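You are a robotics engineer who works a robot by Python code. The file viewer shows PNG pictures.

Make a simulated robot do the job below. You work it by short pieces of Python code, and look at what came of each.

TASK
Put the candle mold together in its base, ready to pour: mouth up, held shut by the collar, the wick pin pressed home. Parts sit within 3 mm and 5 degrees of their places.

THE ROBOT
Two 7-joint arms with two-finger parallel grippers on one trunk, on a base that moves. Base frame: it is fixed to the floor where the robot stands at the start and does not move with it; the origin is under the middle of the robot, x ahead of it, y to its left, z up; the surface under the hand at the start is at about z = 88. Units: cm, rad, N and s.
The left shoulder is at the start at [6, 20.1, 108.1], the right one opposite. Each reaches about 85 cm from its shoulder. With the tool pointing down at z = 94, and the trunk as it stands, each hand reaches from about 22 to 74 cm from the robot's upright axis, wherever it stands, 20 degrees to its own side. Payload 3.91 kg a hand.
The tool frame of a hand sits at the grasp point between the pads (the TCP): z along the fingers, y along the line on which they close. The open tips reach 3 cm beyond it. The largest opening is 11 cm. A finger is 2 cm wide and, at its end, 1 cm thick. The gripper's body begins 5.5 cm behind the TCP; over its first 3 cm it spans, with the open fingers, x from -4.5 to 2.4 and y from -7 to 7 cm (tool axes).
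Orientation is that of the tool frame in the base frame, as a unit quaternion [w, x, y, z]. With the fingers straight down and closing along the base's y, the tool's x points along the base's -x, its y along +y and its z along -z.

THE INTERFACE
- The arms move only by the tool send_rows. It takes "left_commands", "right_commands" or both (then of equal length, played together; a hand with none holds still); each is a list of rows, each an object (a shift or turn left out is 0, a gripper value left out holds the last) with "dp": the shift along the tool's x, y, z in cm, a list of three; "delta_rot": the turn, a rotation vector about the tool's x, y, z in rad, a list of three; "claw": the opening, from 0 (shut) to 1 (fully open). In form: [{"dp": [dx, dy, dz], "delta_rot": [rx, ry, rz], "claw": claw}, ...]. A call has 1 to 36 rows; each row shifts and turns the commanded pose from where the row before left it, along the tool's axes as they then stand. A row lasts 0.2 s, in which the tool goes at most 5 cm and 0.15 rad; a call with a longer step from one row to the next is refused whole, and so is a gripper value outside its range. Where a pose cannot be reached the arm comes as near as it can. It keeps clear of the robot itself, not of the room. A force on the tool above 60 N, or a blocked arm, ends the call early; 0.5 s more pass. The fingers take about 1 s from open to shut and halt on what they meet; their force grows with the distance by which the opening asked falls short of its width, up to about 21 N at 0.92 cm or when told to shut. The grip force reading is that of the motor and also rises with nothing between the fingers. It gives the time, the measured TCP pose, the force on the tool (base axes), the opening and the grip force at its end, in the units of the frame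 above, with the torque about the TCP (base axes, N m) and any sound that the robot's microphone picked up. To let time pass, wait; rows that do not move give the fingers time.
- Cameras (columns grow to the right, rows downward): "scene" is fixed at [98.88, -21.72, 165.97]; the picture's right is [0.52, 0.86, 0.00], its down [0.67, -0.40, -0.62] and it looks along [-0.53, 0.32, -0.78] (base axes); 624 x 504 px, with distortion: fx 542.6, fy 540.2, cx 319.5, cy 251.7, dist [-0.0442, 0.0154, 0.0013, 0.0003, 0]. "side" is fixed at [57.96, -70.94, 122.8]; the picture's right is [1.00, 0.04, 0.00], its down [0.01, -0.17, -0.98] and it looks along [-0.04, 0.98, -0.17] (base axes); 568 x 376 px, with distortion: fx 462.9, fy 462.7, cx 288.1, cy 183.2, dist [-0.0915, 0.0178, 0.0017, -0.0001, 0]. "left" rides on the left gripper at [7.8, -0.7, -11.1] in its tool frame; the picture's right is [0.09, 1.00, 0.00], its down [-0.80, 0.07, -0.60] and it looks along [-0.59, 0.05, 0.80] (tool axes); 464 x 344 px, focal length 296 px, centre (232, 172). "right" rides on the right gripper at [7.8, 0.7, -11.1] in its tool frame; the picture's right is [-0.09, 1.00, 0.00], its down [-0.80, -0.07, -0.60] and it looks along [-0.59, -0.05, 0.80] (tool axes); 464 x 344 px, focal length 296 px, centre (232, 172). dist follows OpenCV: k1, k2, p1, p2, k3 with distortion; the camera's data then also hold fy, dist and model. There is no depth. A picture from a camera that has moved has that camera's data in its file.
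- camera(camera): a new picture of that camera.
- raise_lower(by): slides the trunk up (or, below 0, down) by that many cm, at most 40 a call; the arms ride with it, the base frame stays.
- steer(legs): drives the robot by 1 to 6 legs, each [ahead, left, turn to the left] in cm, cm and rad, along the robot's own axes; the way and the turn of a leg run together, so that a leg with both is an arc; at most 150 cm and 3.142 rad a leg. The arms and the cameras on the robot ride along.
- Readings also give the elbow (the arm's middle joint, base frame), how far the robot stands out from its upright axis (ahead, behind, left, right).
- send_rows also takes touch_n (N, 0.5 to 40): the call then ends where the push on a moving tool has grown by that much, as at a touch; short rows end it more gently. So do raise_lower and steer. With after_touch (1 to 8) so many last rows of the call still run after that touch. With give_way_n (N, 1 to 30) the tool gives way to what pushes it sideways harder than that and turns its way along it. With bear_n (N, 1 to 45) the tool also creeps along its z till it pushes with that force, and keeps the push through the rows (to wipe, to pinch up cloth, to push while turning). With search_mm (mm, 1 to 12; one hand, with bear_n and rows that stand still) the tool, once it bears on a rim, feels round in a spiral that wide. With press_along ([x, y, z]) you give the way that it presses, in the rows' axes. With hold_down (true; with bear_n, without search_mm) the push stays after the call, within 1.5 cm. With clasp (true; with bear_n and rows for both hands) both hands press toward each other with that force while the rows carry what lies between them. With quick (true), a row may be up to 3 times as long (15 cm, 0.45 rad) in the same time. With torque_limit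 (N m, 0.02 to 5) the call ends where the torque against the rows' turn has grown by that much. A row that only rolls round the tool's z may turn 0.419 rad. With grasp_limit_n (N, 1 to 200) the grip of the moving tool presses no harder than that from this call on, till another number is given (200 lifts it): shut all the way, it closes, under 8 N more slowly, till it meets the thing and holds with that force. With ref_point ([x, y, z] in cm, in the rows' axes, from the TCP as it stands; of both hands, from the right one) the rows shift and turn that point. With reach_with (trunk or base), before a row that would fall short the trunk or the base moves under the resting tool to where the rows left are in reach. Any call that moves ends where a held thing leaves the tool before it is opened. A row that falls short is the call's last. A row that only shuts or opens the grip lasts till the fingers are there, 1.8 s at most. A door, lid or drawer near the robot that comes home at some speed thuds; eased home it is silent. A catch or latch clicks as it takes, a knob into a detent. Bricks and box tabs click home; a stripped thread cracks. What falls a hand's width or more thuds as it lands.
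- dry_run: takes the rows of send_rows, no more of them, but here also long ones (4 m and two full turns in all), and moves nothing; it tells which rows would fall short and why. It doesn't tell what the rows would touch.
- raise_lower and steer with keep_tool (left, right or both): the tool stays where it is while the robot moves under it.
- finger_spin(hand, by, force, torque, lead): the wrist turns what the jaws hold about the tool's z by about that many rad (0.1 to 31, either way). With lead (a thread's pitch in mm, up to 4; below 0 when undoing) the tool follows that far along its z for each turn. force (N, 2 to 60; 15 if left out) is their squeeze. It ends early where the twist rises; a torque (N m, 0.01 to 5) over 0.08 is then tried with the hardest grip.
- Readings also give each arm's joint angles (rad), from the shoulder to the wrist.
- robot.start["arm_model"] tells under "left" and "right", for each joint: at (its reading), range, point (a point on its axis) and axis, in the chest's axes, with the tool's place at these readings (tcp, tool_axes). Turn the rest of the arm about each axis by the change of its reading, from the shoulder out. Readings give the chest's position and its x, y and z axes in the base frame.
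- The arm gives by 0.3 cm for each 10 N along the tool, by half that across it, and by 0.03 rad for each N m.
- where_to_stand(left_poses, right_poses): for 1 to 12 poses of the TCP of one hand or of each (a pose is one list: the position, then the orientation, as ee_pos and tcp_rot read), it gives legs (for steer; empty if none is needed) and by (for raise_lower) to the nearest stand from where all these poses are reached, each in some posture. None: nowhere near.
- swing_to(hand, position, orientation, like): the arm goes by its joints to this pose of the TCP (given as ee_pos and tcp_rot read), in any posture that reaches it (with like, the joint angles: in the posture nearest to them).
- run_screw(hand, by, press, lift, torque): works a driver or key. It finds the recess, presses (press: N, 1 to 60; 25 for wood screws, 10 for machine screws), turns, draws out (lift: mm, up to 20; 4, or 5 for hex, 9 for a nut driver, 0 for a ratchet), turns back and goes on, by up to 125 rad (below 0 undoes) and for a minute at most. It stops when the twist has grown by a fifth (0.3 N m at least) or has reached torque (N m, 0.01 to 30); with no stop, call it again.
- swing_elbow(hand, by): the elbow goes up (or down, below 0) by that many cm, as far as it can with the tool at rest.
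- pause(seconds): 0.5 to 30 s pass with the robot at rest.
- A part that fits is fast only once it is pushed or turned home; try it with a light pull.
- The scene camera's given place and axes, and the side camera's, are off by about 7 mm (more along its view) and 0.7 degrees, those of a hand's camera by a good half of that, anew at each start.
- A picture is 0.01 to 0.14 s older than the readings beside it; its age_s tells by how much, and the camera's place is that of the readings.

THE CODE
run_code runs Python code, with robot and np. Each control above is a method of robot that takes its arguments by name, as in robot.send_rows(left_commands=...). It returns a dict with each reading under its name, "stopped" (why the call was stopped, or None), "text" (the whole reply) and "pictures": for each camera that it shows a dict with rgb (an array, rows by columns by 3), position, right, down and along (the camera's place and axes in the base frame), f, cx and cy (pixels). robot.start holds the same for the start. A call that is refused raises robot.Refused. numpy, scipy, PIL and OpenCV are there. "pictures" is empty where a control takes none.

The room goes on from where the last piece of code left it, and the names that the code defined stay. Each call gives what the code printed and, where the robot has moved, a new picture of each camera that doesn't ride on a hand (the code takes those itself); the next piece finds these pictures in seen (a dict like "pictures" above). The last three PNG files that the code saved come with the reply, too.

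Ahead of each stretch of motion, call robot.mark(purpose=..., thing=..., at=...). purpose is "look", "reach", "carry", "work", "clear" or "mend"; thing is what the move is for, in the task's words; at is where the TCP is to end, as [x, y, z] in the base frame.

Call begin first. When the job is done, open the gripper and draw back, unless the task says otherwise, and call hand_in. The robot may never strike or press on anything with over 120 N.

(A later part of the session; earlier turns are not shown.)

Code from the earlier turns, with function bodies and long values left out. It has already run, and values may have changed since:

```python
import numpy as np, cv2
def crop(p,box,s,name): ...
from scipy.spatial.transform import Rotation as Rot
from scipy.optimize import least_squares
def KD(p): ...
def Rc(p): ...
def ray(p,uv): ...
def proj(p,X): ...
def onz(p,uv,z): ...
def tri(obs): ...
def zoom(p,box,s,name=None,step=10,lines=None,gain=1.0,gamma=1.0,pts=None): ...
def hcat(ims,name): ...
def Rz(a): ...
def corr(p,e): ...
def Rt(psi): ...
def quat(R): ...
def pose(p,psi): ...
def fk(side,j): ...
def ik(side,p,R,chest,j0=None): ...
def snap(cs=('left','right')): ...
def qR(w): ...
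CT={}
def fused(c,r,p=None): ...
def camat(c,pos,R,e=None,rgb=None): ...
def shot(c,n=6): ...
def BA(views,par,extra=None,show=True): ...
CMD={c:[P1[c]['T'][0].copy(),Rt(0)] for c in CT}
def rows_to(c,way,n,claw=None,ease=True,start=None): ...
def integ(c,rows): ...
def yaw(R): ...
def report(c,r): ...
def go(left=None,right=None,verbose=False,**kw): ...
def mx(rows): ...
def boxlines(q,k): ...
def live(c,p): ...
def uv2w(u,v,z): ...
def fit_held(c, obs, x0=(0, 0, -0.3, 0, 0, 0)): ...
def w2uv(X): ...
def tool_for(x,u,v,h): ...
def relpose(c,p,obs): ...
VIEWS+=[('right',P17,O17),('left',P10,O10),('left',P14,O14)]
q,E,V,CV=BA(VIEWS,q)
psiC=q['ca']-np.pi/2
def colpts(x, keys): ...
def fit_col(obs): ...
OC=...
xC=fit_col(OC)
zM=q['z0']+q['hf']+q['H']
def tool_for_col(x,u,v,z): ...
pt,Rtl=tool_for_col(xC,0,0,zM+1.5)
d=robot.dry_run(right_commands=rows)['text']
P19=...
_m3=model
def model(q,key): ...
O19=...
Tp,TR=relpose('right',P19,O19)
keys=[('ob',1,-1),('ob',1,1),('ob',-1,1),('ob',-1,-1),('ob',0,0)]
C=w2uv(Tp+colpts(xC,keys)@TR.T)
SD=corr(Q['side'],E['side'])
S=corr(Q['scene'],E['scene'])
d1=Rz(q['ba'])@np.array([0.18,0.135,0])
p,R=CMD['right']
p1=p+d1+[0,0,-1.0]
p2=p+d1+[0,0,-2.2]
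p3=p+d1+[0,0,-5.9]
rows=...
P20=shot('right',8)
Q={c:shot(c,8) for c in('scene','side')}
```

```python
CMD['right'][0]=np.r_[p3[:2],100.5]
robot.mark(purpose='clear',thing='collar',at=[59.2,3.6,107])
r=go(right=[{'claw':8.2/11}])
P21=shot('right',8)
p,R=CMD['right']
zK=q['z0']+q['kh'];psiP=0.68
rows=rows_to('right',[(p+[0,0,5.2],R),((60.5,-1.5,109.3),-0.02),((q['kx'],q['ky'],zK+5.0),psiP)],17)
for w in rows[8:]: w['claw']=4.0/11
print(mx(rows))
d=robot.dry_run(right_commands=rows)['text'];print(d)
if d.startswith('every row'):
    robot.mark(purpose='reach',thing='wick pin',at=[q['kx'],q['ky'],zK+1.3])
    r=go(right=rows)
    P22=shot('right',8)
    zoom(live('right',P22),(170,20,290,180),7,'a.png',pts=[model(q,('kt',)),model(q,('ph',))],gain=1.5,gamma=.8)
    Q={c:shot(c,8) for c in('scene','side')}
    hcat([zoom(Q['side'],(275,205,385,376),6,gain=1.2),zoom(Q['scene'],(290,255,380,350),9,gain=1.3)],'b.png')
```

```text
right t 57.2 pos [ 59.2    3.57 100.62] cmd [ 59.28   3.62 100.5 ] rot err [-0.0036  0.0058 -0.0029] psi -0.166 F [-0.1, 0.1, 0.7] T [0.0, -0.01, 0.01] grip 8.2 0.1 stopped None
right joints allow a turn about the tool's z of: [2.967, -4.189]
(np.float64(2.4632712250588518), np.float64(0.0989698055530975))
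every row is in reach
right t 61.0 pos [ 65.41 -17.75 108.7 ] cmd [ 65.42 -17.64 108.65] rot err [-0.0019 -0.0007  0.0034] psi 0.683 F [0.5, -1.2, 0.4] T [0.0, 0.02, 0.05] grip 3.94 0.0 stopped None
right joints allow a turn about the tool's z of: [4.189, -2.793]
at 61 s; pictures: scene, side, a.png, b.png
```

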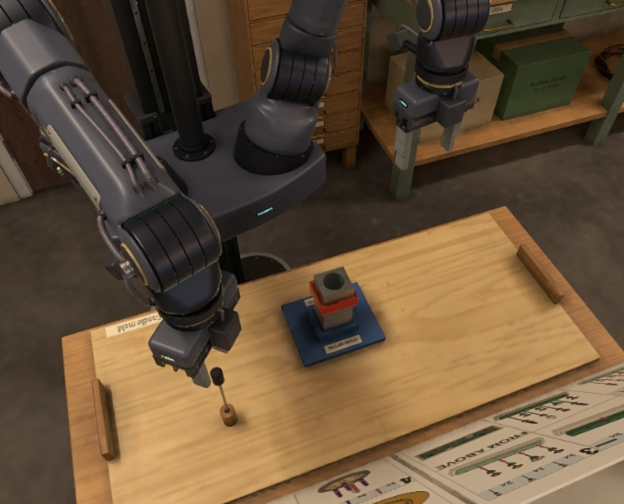

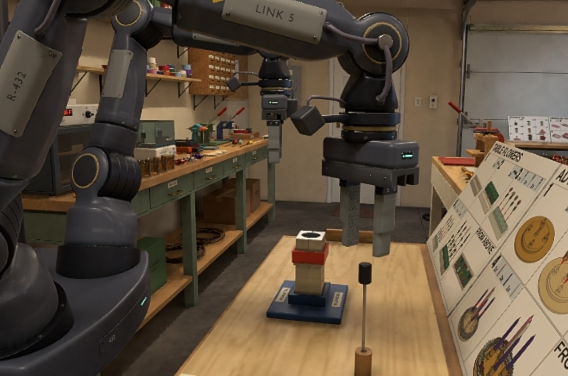

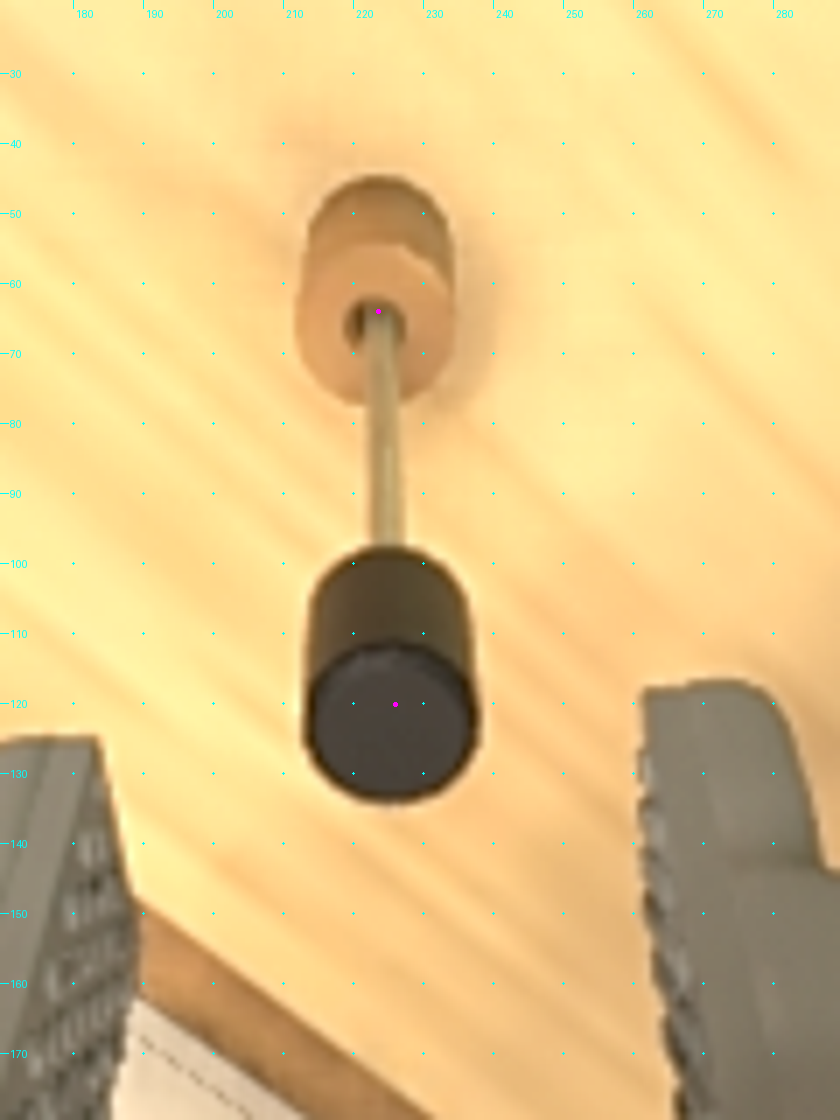

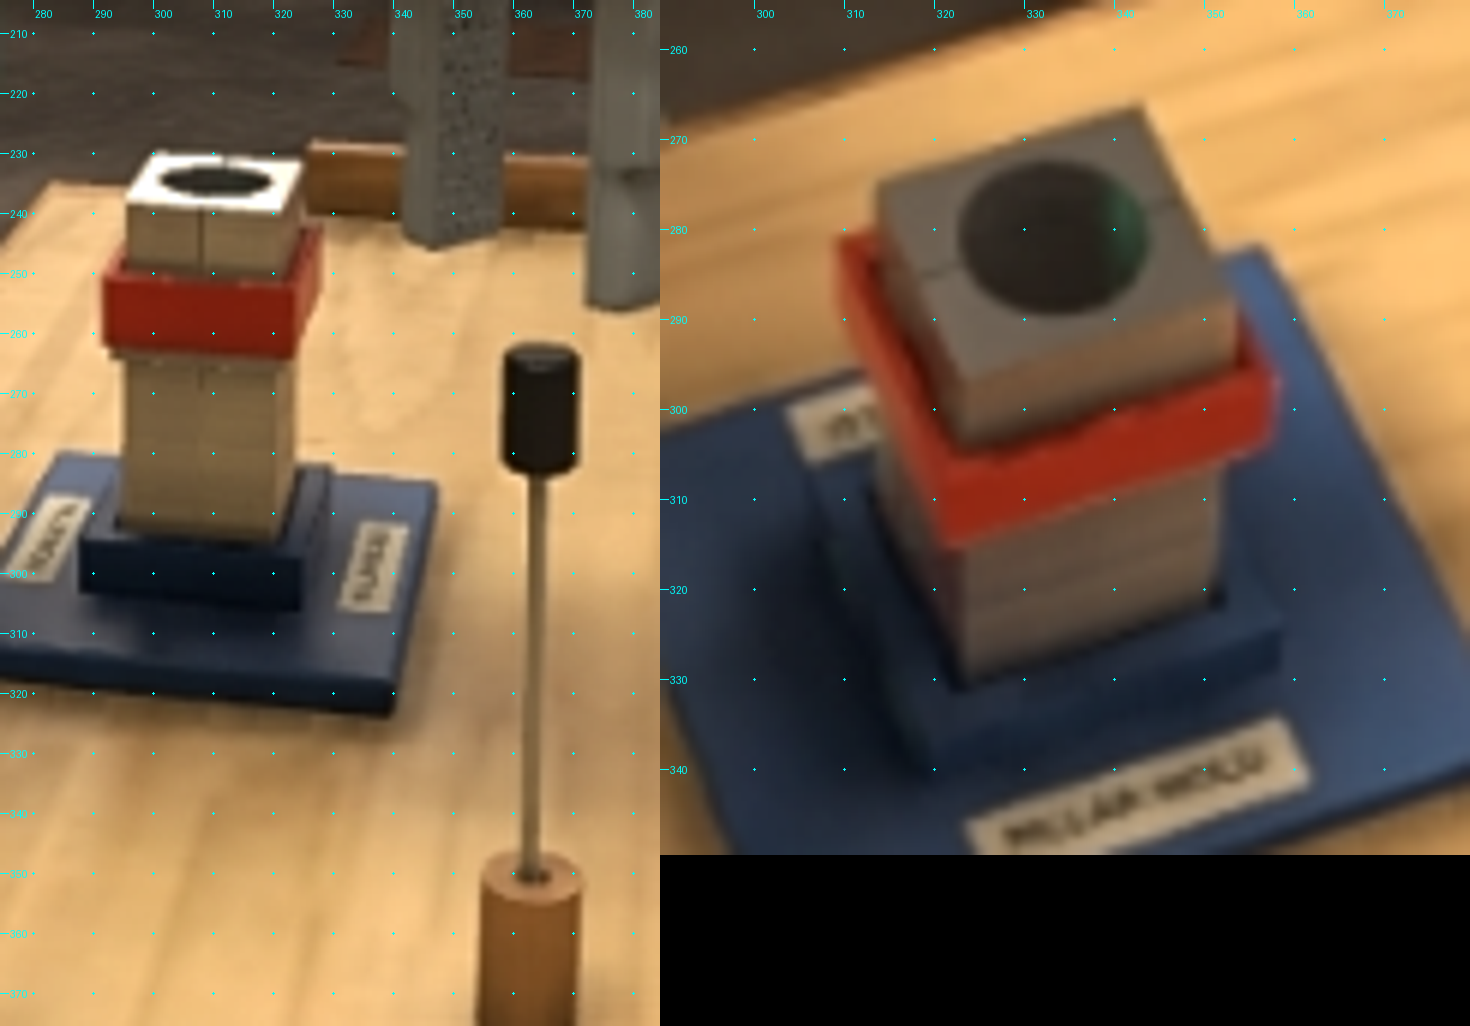

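```python
O22=[(('kt',),(225.4,122.6)),(('ph',),(223.2,65.8))]
VIEWS+=[('right',P19,O19),('right',P22,O22)]
q,E,V,CV=BA(VIEWS,q,show=False)
print({k:round(q[k],3) for k in('z0','bx','by','ba','px','py','ph','kx','ky','kh','ft','hf','H')},V[-1][:3],V[-2][:3])
zK=q['z0']+q['kh']
Rp=Rt(psiP);lean=Rp.T@np.array([q['kx']-q['px'],q['ky']-q['py'],0]);print('lean in tool axes',lean)
off=CMD['right'][0]-(P22['T'][0]+V[-1][:3]);print(off)
g=np.array([q['px'],q['py'],zK+q['ft']-1.6])+Rp@[lean[0],lean[1]*.2,0]+off*.6
rows=rows_to('right',[(g,psiP)],5)+[{'claw':0.0}]
r=go(right=rows)
P23=shot('right',8);Q={c:shot(c,8) for c in('side',)}
hcat([zoom(P23,(170,40,290,200),6,gain=1.5,gamma=.8),zoom(Q['side'],(335,235,395,376),7,gain=1.2)],'a.png')
```

```text
{'z0': 88.939, 'bx': 59.164, 'by': 3.504, 'ba': -0.166, 'px': 65.69, 'py': -17.9, 'ph': 3.407, 'kx': 65.45, 'ky': -17.63, 'kh': 14.745, 'ft': 2.968, 'hf': 1.098, 'H': 10.98} [-0.0967201  -0.03077939 -0.02638659] [-0.00735065 -0.00436906 -0.01011567]
lean in tool axes [0.01685669 0.36104636 0.        ]
[ 0.0799196   0.10929808 -0.04715489]
right t 63.3 pos [ 65.62 -17.84 105.1 ] cmd [ 65.68 -17.79 105.02] rot err [0.     0.     0.0034] psi 0.683 F [0.1, -0.2, 0.5] T [0.04, 0.0, 0.0] grip 1.46 20.8 stopped None
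right joints allow a turn about the tool's z of: [4.189, -2.793]
at 63 s; pictures: scene, side, a.png
```

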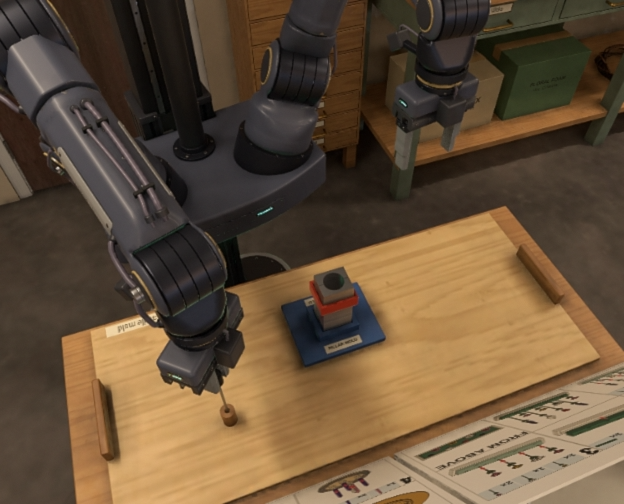

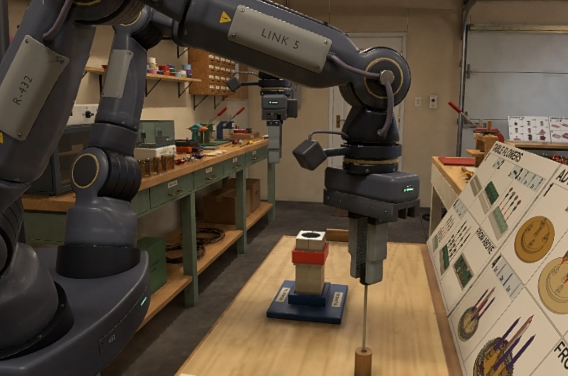

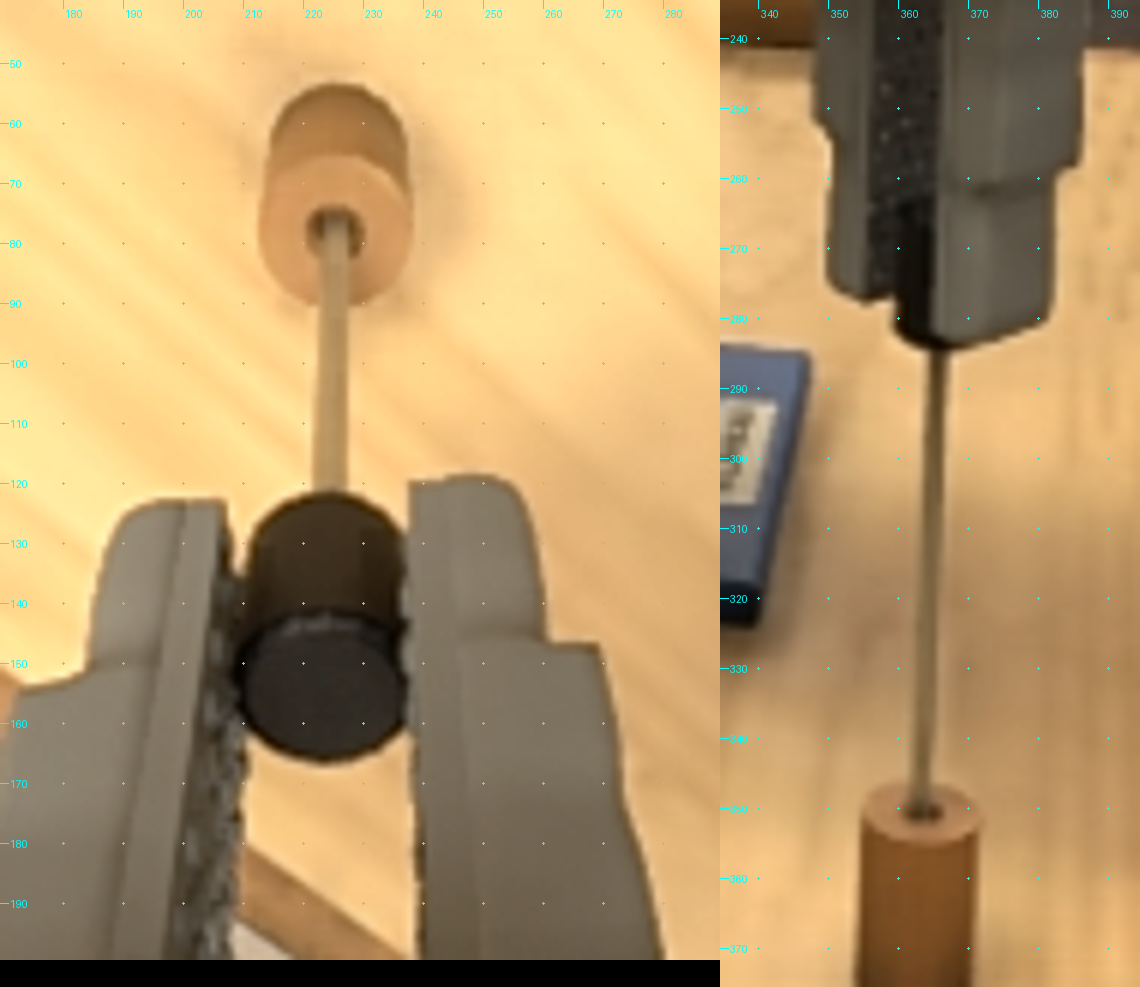

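```python
p,R=CMD['right']
tg=np.array([q['bx']+.08,q['by']+.08,p[2]+12.1+1.2])
rows=rows_to('right',[(p+[0,0,3],R),(p+[0,0,6],R),((64.3,-13,117.5),R),((61,-2.5,119.5),R),(tg,R)],18)+[{}]
print(mx(rows[:-1]))
d=robot.dry_run(right_commands=rows)['text'];print(d)
if d.startswith('every row'):
    robot.mark(purpose='carry',thing='wick pin',at=[q['bx'],q['by'],105.0])
    r=go(right=rows)
    P24=shot('right',8);Q={c:shot(c,8) for c in('side','scene','left')}
    hcat([zoom(P24,(170,0,290,180),6,gain=1.5,gamma=.8),zoom(Q['side'],(285,120,345,270),7,gain=1.2)],'a.png')
    zoom(Q['scene'],(290,170,380,330),7,'b.png',gain=1.4)
```

```text
(np.float64(2.575579181224833), np.float64(0.0))
every row is in reach
right t 67.3 pos [ 59.03   3.54 118.25] cmd [ 59.24   3.58 118.32] rot err [-0.0019 -0.0007  0.0034] psi 0.683 F [0.3, -0.9, -0.5] T [0.0, 0.0, -0.03] grip 1.46 21.3 stopped None
right joints allow a turn about the tool's z of: [3.491, -3.142]
at 67 s; pictures: scene, side, a.png, b.png
```

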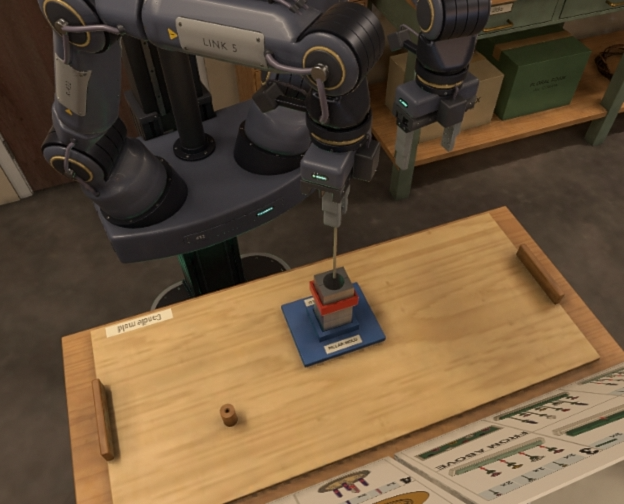

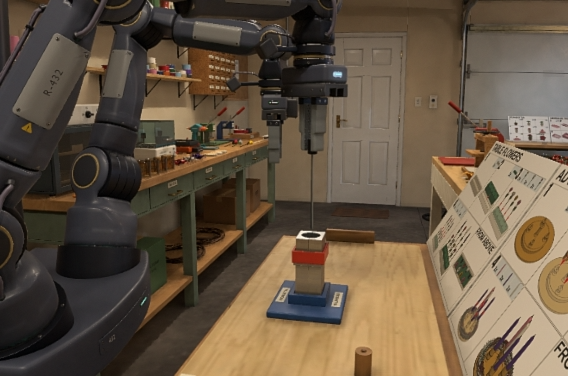

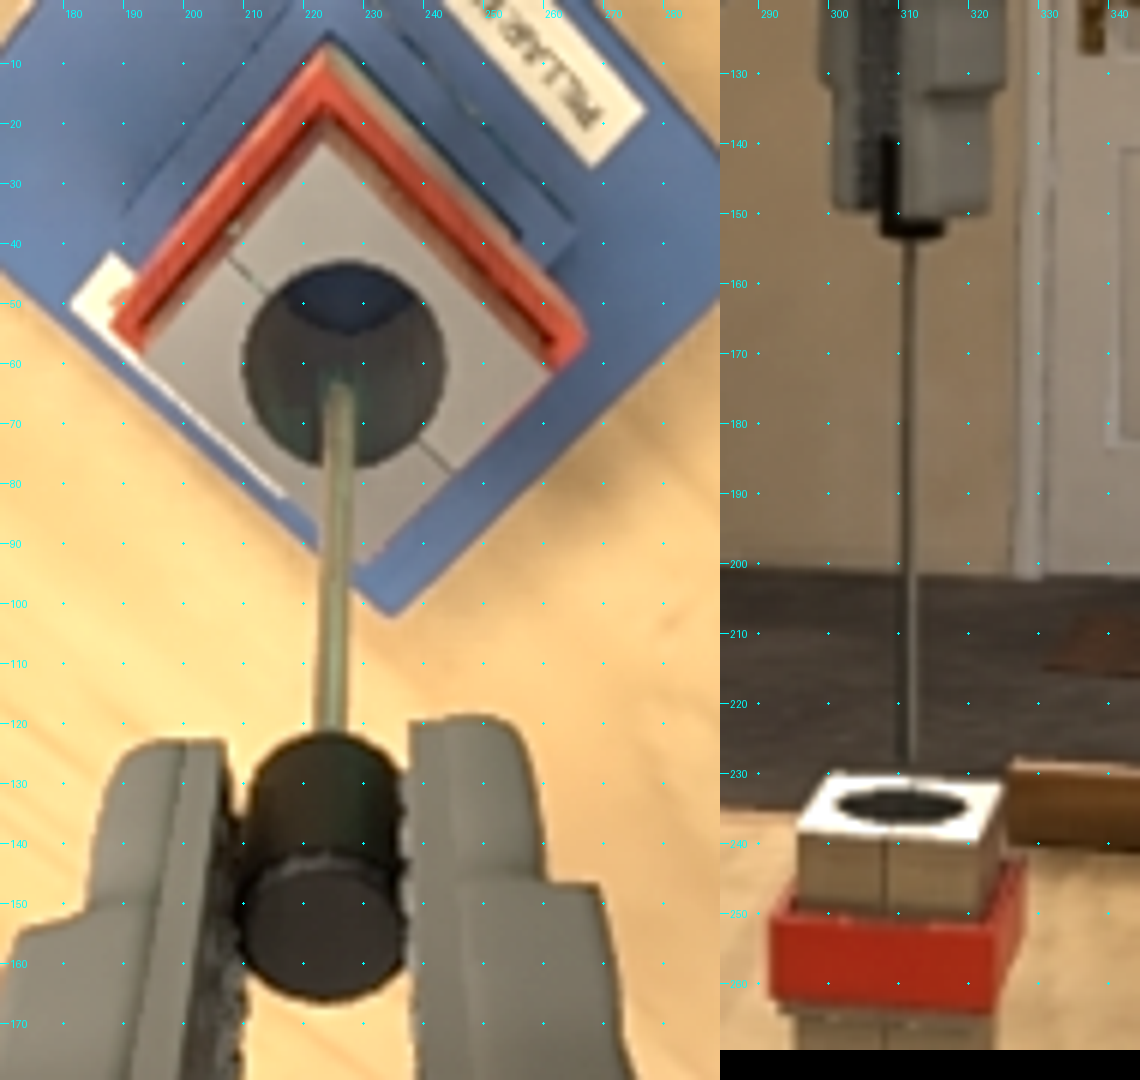

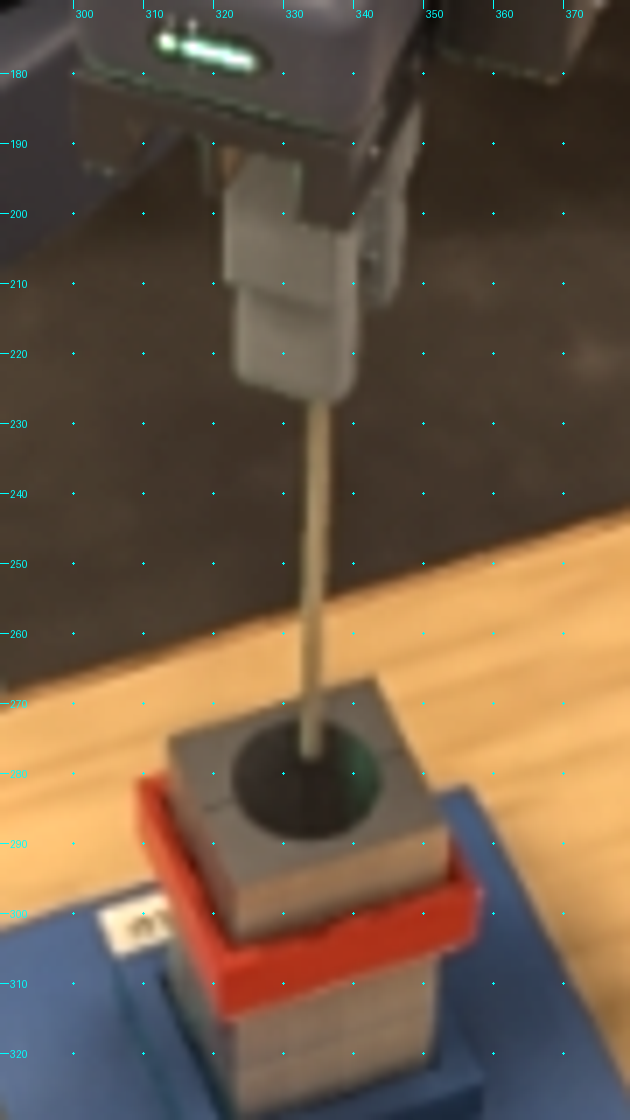

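```python
SD=corr(Q['side'],E['side']);S=corr(Q['scene'],E['scene']);HC=live('right',P24)
tip=tri([(SD,(311.2,228)),(S,(333.8,277.3)),(HC,(226,63.2))]);mo=tri([(SD,(310.5,234.7)),(S,(333.2,280.9)),(HC,(226.8,60.3))])
print(tip,mo,tip[0]-mo[0]);print(P24['T'][0],q['bx'],q['by'],q['z0']+q['hf']+q['H'])
kb=tri([(SD,(311.8,153)),(HC,(224.3,132.5))]);kt=tri([(SD,(312,139)),(HC,(223.4,154.3))]);print(kb,kt)
def linefit(p,rows,c0,hw=5):
    a=p['rgb'].astype(float);o=[]
    for v in rows:
        seg=a[v-1:v+2,c0(v)-hw:c0(v)+hw+1].mean(0);bg=(seg[:2].mean(0)+seg[-2:].mean(0))/2
        w=np.linalg.norm(seg-bg,axis=1);w=np.clip(w-.25*w.max(),0,None);o.append((c0(v)-hw+(w*np.arange(len(w))).sum()/w.sum(),v))
    o=np.array(o);return np.polyfit(o[:,1],o[:,0],1)
fs=linefit(Q['side'],range(158,198,3),lambda v:311);fc=linefit(Q['scene'],range(230,252,2),lambda v:335);print(fs,fc)
for zz in (tip[0][2],114):
    def f(xy):
        a=proj(SD,[*xy,zz])[0];b=proj(S,[*xy,zz])[0];return [a[0]-np.polyval(fs,a[1]),b[0]-np.polyval(fc,b[1])]
    print(zz,least_squares(f,[59,3.5]).x)
```

```text
(array([ 59.21353973,   3.47619735, 102.18049404]), [array([-0.2,  0.4]), array([-0.5, -0.3]), array([-0.1,  1.6])]) (array([ 59.13565692,   3.51102439, 101.07775328]), [array([-0.1,  0.1]), array([-0.1,  0. ]), array([0. , 0.4])]) [ 0.07788281 -0.03482703  1.10274076]
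[ 59.11011637   3.48758841 118.3294999 ] 59.16352332387407 3.5038772335131814 101.01672759142328
(array([ 59.17471301,   3.52201122, 114.72707495]), [array([-0.1,  0. ]), array([-0.1,  0.2])]) (array([ 59.17431389,   3.51029019, 116.98464905]), [array([-0.1,  0. ]), array([-0.1,  0.3])])
[-9.10274250e-03  3.12887122e+02] [-3.04465940e-02  3.42136902e+02]
102.18049404065678 [59.19013332  3.56831144]
114 [59.13839951  3.59196801]
at 67 s; pictures: none, as the robot has not moved
```

```python
p,R=CMD['right']
d1=np.array([-0.04,0.0,0])
p1=p+d1;p1[2]=108.4
r=go(right=rows_to('right',[(p1,R)],8))
p2=p1.copy();p2[2]=104.9
robot.mark(purpose='work',thing='wick pin',at=[q['bx'],q['by'],105.2])
if not r['stopped'] and abs(r['right_wrist_force'][2])<3:
    r=go(right=rows_to('right',[(p2,R)],16,ease=False),touch_n=4)
P25=shot('right',8);Q={c:shot(c,8) for c in('side',)}
hcat([zoom(P25,(150,40,300,215),5,gain=1.5,gamma=.8),zoom(Q['side'],(280,185,345,310),7,gain=1.2)],'a.png')
```

```text
right t 69.4 pos [ 59.02   3.54 108.59] cmd [ 59.2    3.58 108.4 ] rot err [-0.0019 -0.0007  0.0034] psi 0.683 F [0.0, 0.4, -0.6] T [-0.04, 0.01, -0.01] grip 1.46 21.3 stopped None
right joints allow a turn about the tool's z of: [3.665, -3.316]
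right t 72.7 pos [ 59.1    3.41 105.78] cmd [ 59.1    3.41 105.78] rot err [-0.0039  0.005   0.0008] psi 0.681 F [-0.3, -0.1, -2.6] T [-0.04, 0.05, -0.03] grip 1.46 21.1 stopped stopped in row 14 (right hand): the force on the tool changed by as much as was asked; the commanded pose now lies on the row's line, as far along as the tool got
right joints allow a turn about the tool's z of: [3.84, -3.316]
stopped in row 14 (right hand): the force on the tool changed by as much as was asked; the commanded pose now lies on the row's line, as far along as the tool got
at 73 s; pictures: scene, side, a.png
```

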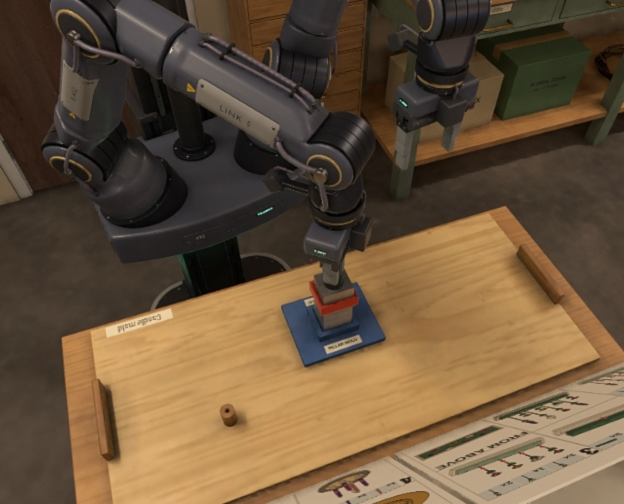

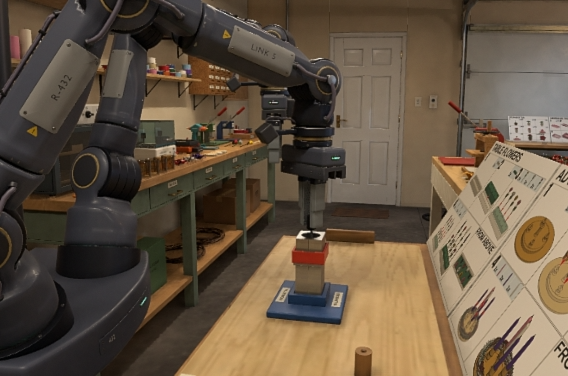

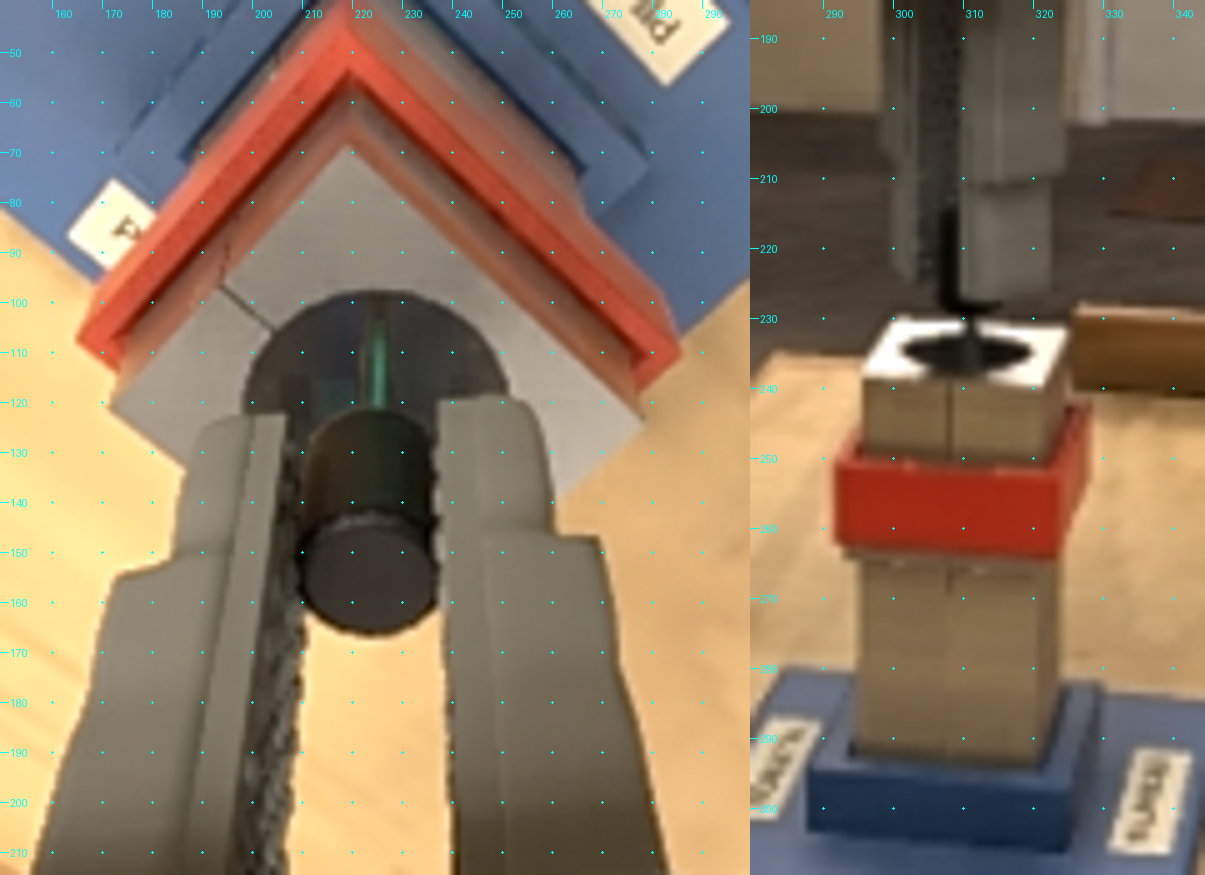

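```python
CMD['right'][0]=np.r_[p2[:2],105.7]
p,R=CMD['right']
p3=p.copy();p3[2]=104.3
r=go(right=rows_to('right',[(p3,R)],12,ease=False),touch_n=15,verbose=True)
P26=shot('right',8);Q={c:shot(c,8) for c in('side',)}
print(P25['T'][0],P26['T'][0])
hcat([zoom(P26,(150,40,300,215),5,gain=1.5,gamma=.8),zoom(Q['side'],(280,185,345,310),7,gain=1.2)],'a.png')
```

```text
right t 75.8 pos [ 59.17   3.58 105.14] cmd [ 59.17   3.58 105.14] rot err [ 0.0026 -0.0012  0.0008] psi 0.681 F [-0.1, 0.1, 2.3] T [0.05, -0.07, -0.03] grip 1.46 21.1 stopped stopped in row 12 (right hand): the force on the tool changed by as much as was asked; the commanded pose now lies on the row's line, as far along as the tool got
time: 75.8
left_ee_pos: [51.92, 23.89, 113.94]
left_tcp_rot: [-0.001, 0.002, 1.0, -0.002]
left_wrist_force: [0.2, 0.4, -0.9]
left_wrist_torque: [0.01, -0.01, 0.02]
left_grip_width: 7.61
left_finger_force: 0.0
left_joint angles: [-0.337, 0.141, -0.202, 1.667, -0.321, 1.395, 0.197]
left_elbow: [21.43, 29.87, 140.14]
right_ee_pos: [59.17, 3.58, 105.14]
right_tcp_rot: [0.001, -0.334, 0.943, 0.001]
right_wrist_force: [-0.1, 0.1, 2.3]
right_wrist_torque: [0.05, -0.07, -0.03]
right_grip_width: 1.46
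right_finger_force: 21.1
right_joint angles: [-0.752, 0.782, -0.267, 1.333, -0.117, 1.227, -0.089]
right_elbow: [34.55, -13.04, 136.29]
right joints allow a turn about the tool's z of: [3.84, -3.316]
trunk travel left (down, up): [-52.6, 6.4]
robot x, y, heading: [11.15, -0.38, -0.002]
stands out: [53.4, 28.7, 36.8, 29.8]
chest position: [11.36, 0.06, 108.14]
chest axes: [[1.0, 0.0, -0.0016], [0.0, 1.0, -0.0008], [0.0016, 0.0008, 1.0]]
heard: snap
stopped in row 12 (right hand): the force on the tool changed by as much as was asked; the commanded pose now lies on the row's line, as far along as the tool got
[ 59.209217     3.41267677 105.8295434 ] [ 59.15812807   3.50167954 105.29270877]
at 76 s; pictures: scene, side, a.png
```

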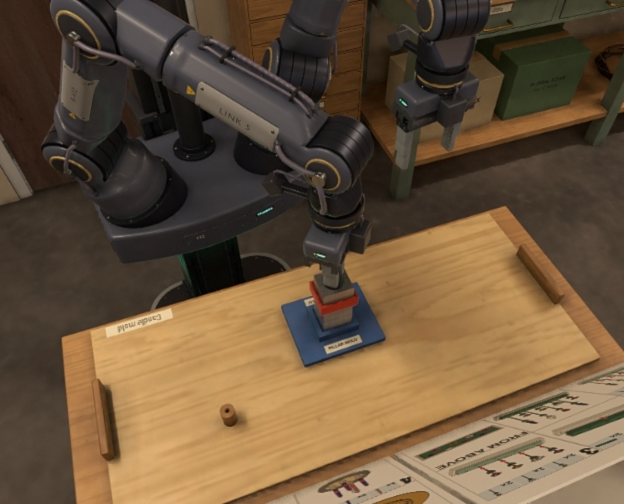

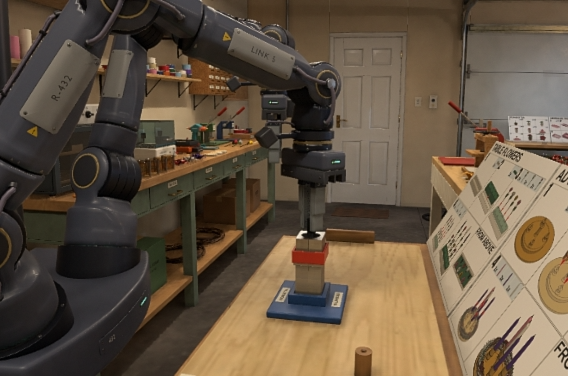

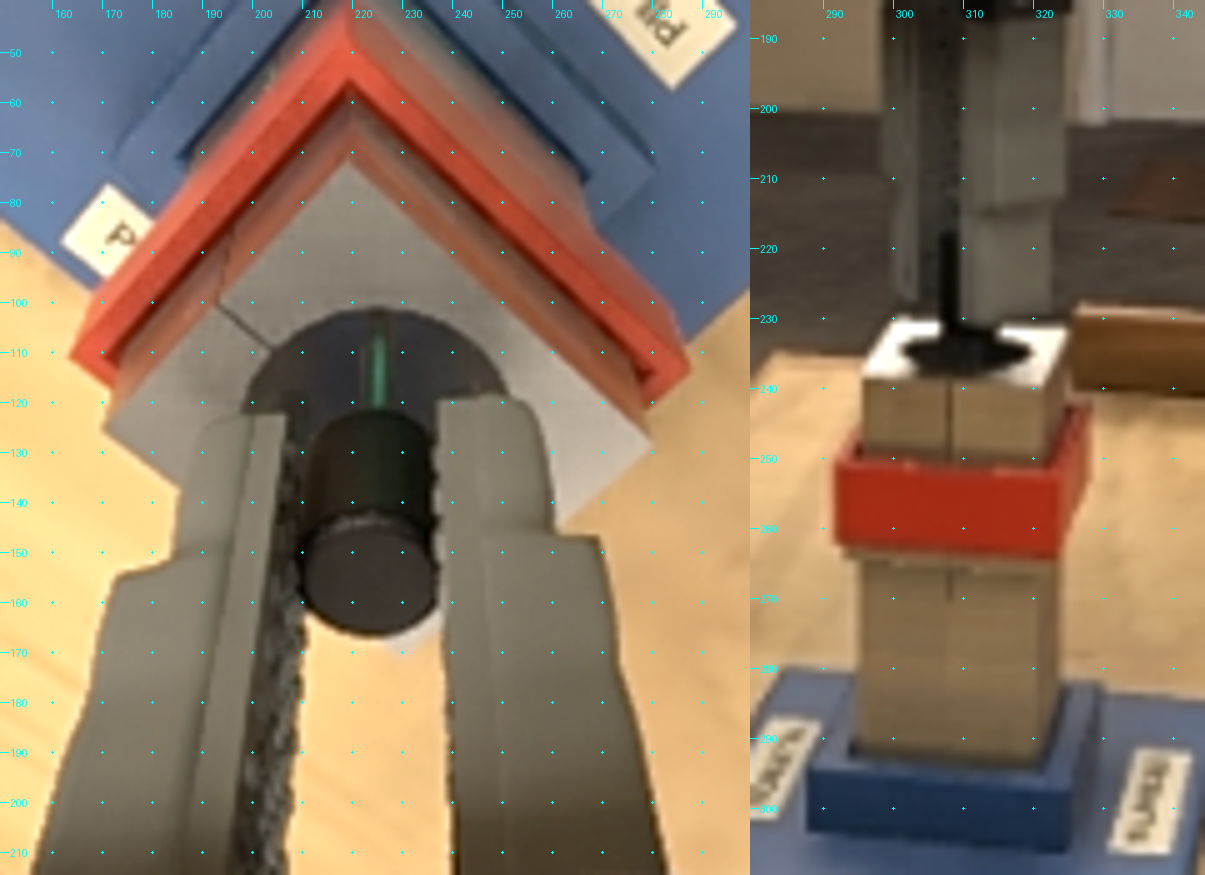

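```python
CMD['right'][0]=np.r_[p2[:2],105.15]
p,R=CMD['right']
rows=rows_to('right',[(p+[0,0,0.32],R)],3,ease=False)+[{},{},{}]
r=go(right=rows);print(r.get('right_mean force'))
P27=shot('right',8);Q2={c:shot(c,8) for c in('side',)}
print(P26['T'][0],P27['T'][0])
hcat([zoom(P27,(150,40,300,215),5,gain=1.5,gamma=.8),zoom(Q2['side'],(280,185,345,310),7,gain=1.2)],'a.png')
```

```text
right t 77.1 pos [ 59.06   3.48 105.36] cmd [ 59.2    3.58 105.47] rot err [0.0031 0.0032 0.0008] psi 0.681 F [-0.3, 0.0, -6.2] T [0.04, 0.05, -0.02] grip 1.46 21.2 stopped None
right joints allow a turn about the tool's z of: [3.84, -3.316]
[-0.18, 0.39, -6.34]
[ 59.15812807   3.50167954 105.29270877] [ 59.18558417   3.44869405 105.42425214]
at 77 s; pictures: scene, side, a.png
```

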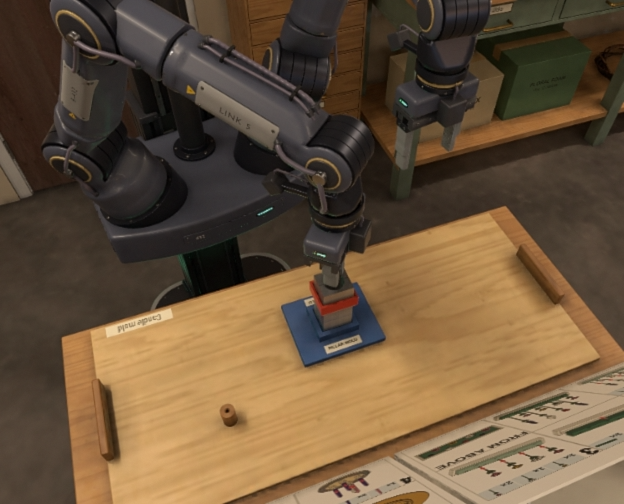

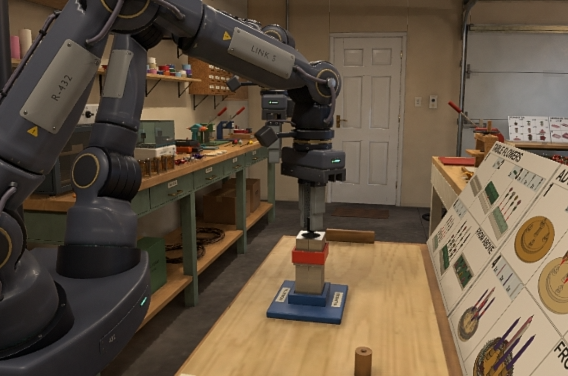

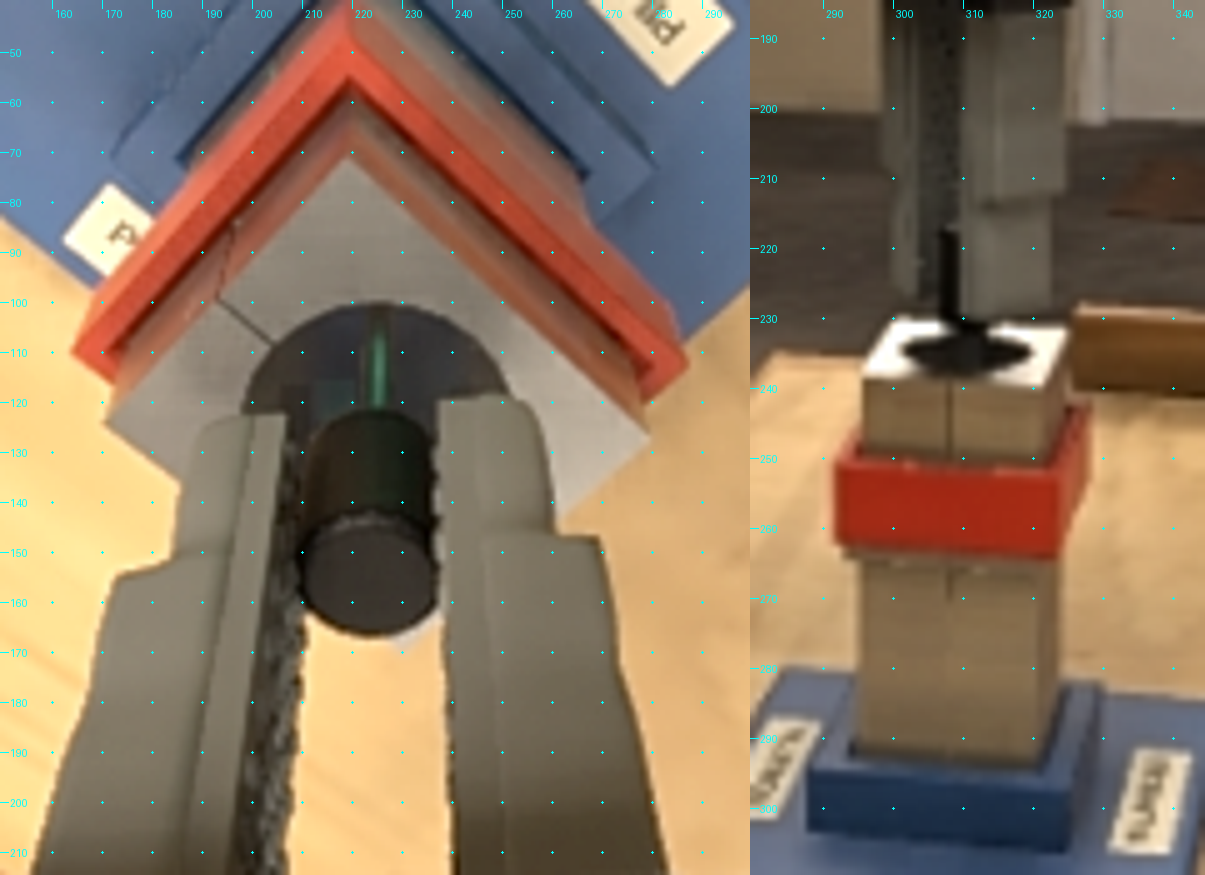

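```python
p,R=CMD['right']
p3=p.copy();p3[2]=104.45
r=go(right=rows_to('right',[(p3,R)],7,ease=False),touch_n=19)
P28=shot('right',8)
print(P26['T'][0],P28['T'][0])
def shift(a,b,box):
    x0,y0,x1,y1=box;f=lambda p:cv2.cvtColor(p['rgb'],cv2.COLOR_RGB2GRAY).astype(np.float32)[y0:y1,x0:x1]
    M=np.eye(2,3,dtype=np.float32);cv2.findTransformECC(f(a),f(b),M,cv2.MOTION_TRANSLATION);return np.round(M[:,2],2)
for n,pp in(('before press',P25),('pull',P27),('now',P28)): print(n,shift(P26,pp,(190,45,260,110)),shift(P26,pp,(208,122,238,168)))
```

```text
right t 78.8 pos [ 59.17   3.52 105.26] cmd [ 59.2    3.58 104.45] rot err [ 0.0039 -0.005   0.0008] psi 0.681 F [-1.0, 0.1, 15.0] T [-0.07, 0.07, 0.0] grip 1.46 20.9 stopped None
right joints allow a turn about the tool's z of: [3.84, -3.316]
[ 59.15812807   3.50167954 105.29270877] [ 59.20989579   3.46657141 105.30859971]
before press [-0.02 -2.28] [-0.02 -0.02]
pull [ 0.01 -0.69] [ 0.01 -0.01]
now [-0.52 -0.78] [-0.    0.01]
at 79 s; pictures: scene, side
```

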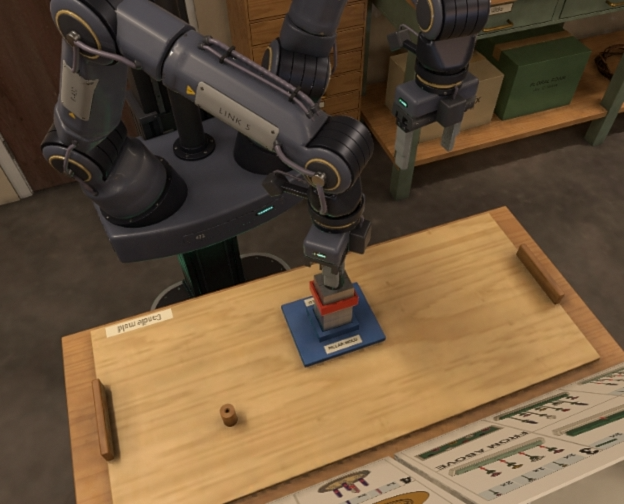

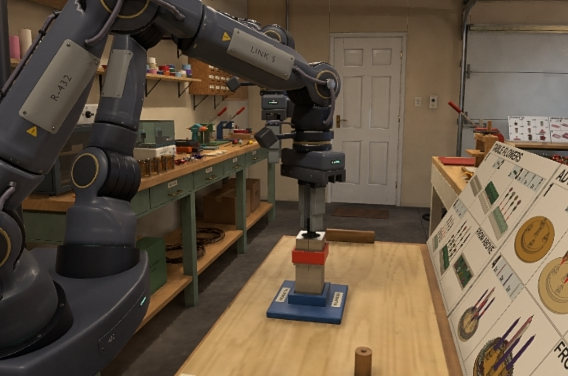

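```python
robot.mark(purpose='clear',thing='wick pin',at=[52,-14,116])
p,R=CMD['right']
rows=rows_to('right',[(p+[0,0,0.62],R)],2,ease=False)+[{'claw':5/11}]
r=go(right=rows)
p,R=CMD['right']
rows=rows_to('right',[(p+[0,0,4.5],R),(p+[-1.5,-3.5,8.5],0.6),((52,-14,116),0.3)],12)
print(mx(rows))
r=go(right=rows)
Q={c:shot(c,10) for c in('side','scene','left','right')}
hcat([zoom(Q['side'],(262,205,352,330),8,gain=1.15),zoom(Q['scene'],(275,250,392,372),8,gain=1.3)],'a.png')
hcat([zoom(Q['left'],(0,0,232,200),4,gain=1.3,step=50),zoom(Q['right'],(232,0,464,200),4,gain=1.3,step=50)],'b.png')
```

```text
right t 80.1 pos [ 59.15   3.52 104.99] cmd [ 59.2    3.58 105.07] rot err [-0.0051  0.0024 -0.0011] psi 0.679 F [-0.5, -0.2, 0.1] T [0.01, 0.02, -0.03] grip 5.06 0.1 stopped None
right joints allow a turn about the tool's z of: [3.84, -3.316]
(np.float64(2.8707326244745173), np.float64(0.054895653452003486))
right t 83.0 pos [ 52.   -14.04 115.99] cmd [ 52. -14. 116.] rot err [ 0.     -0.      0.0053] psi 0.305 F [-0.2, 0.9, 0.7] T [0.02, -0.01, 0.02] grip 5.06 0.0 stopped None
right joints allow a turn about the tool's z of: [4.014, -3.142]
at 83 s; pictures: scene, side, a.png, b.png
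```

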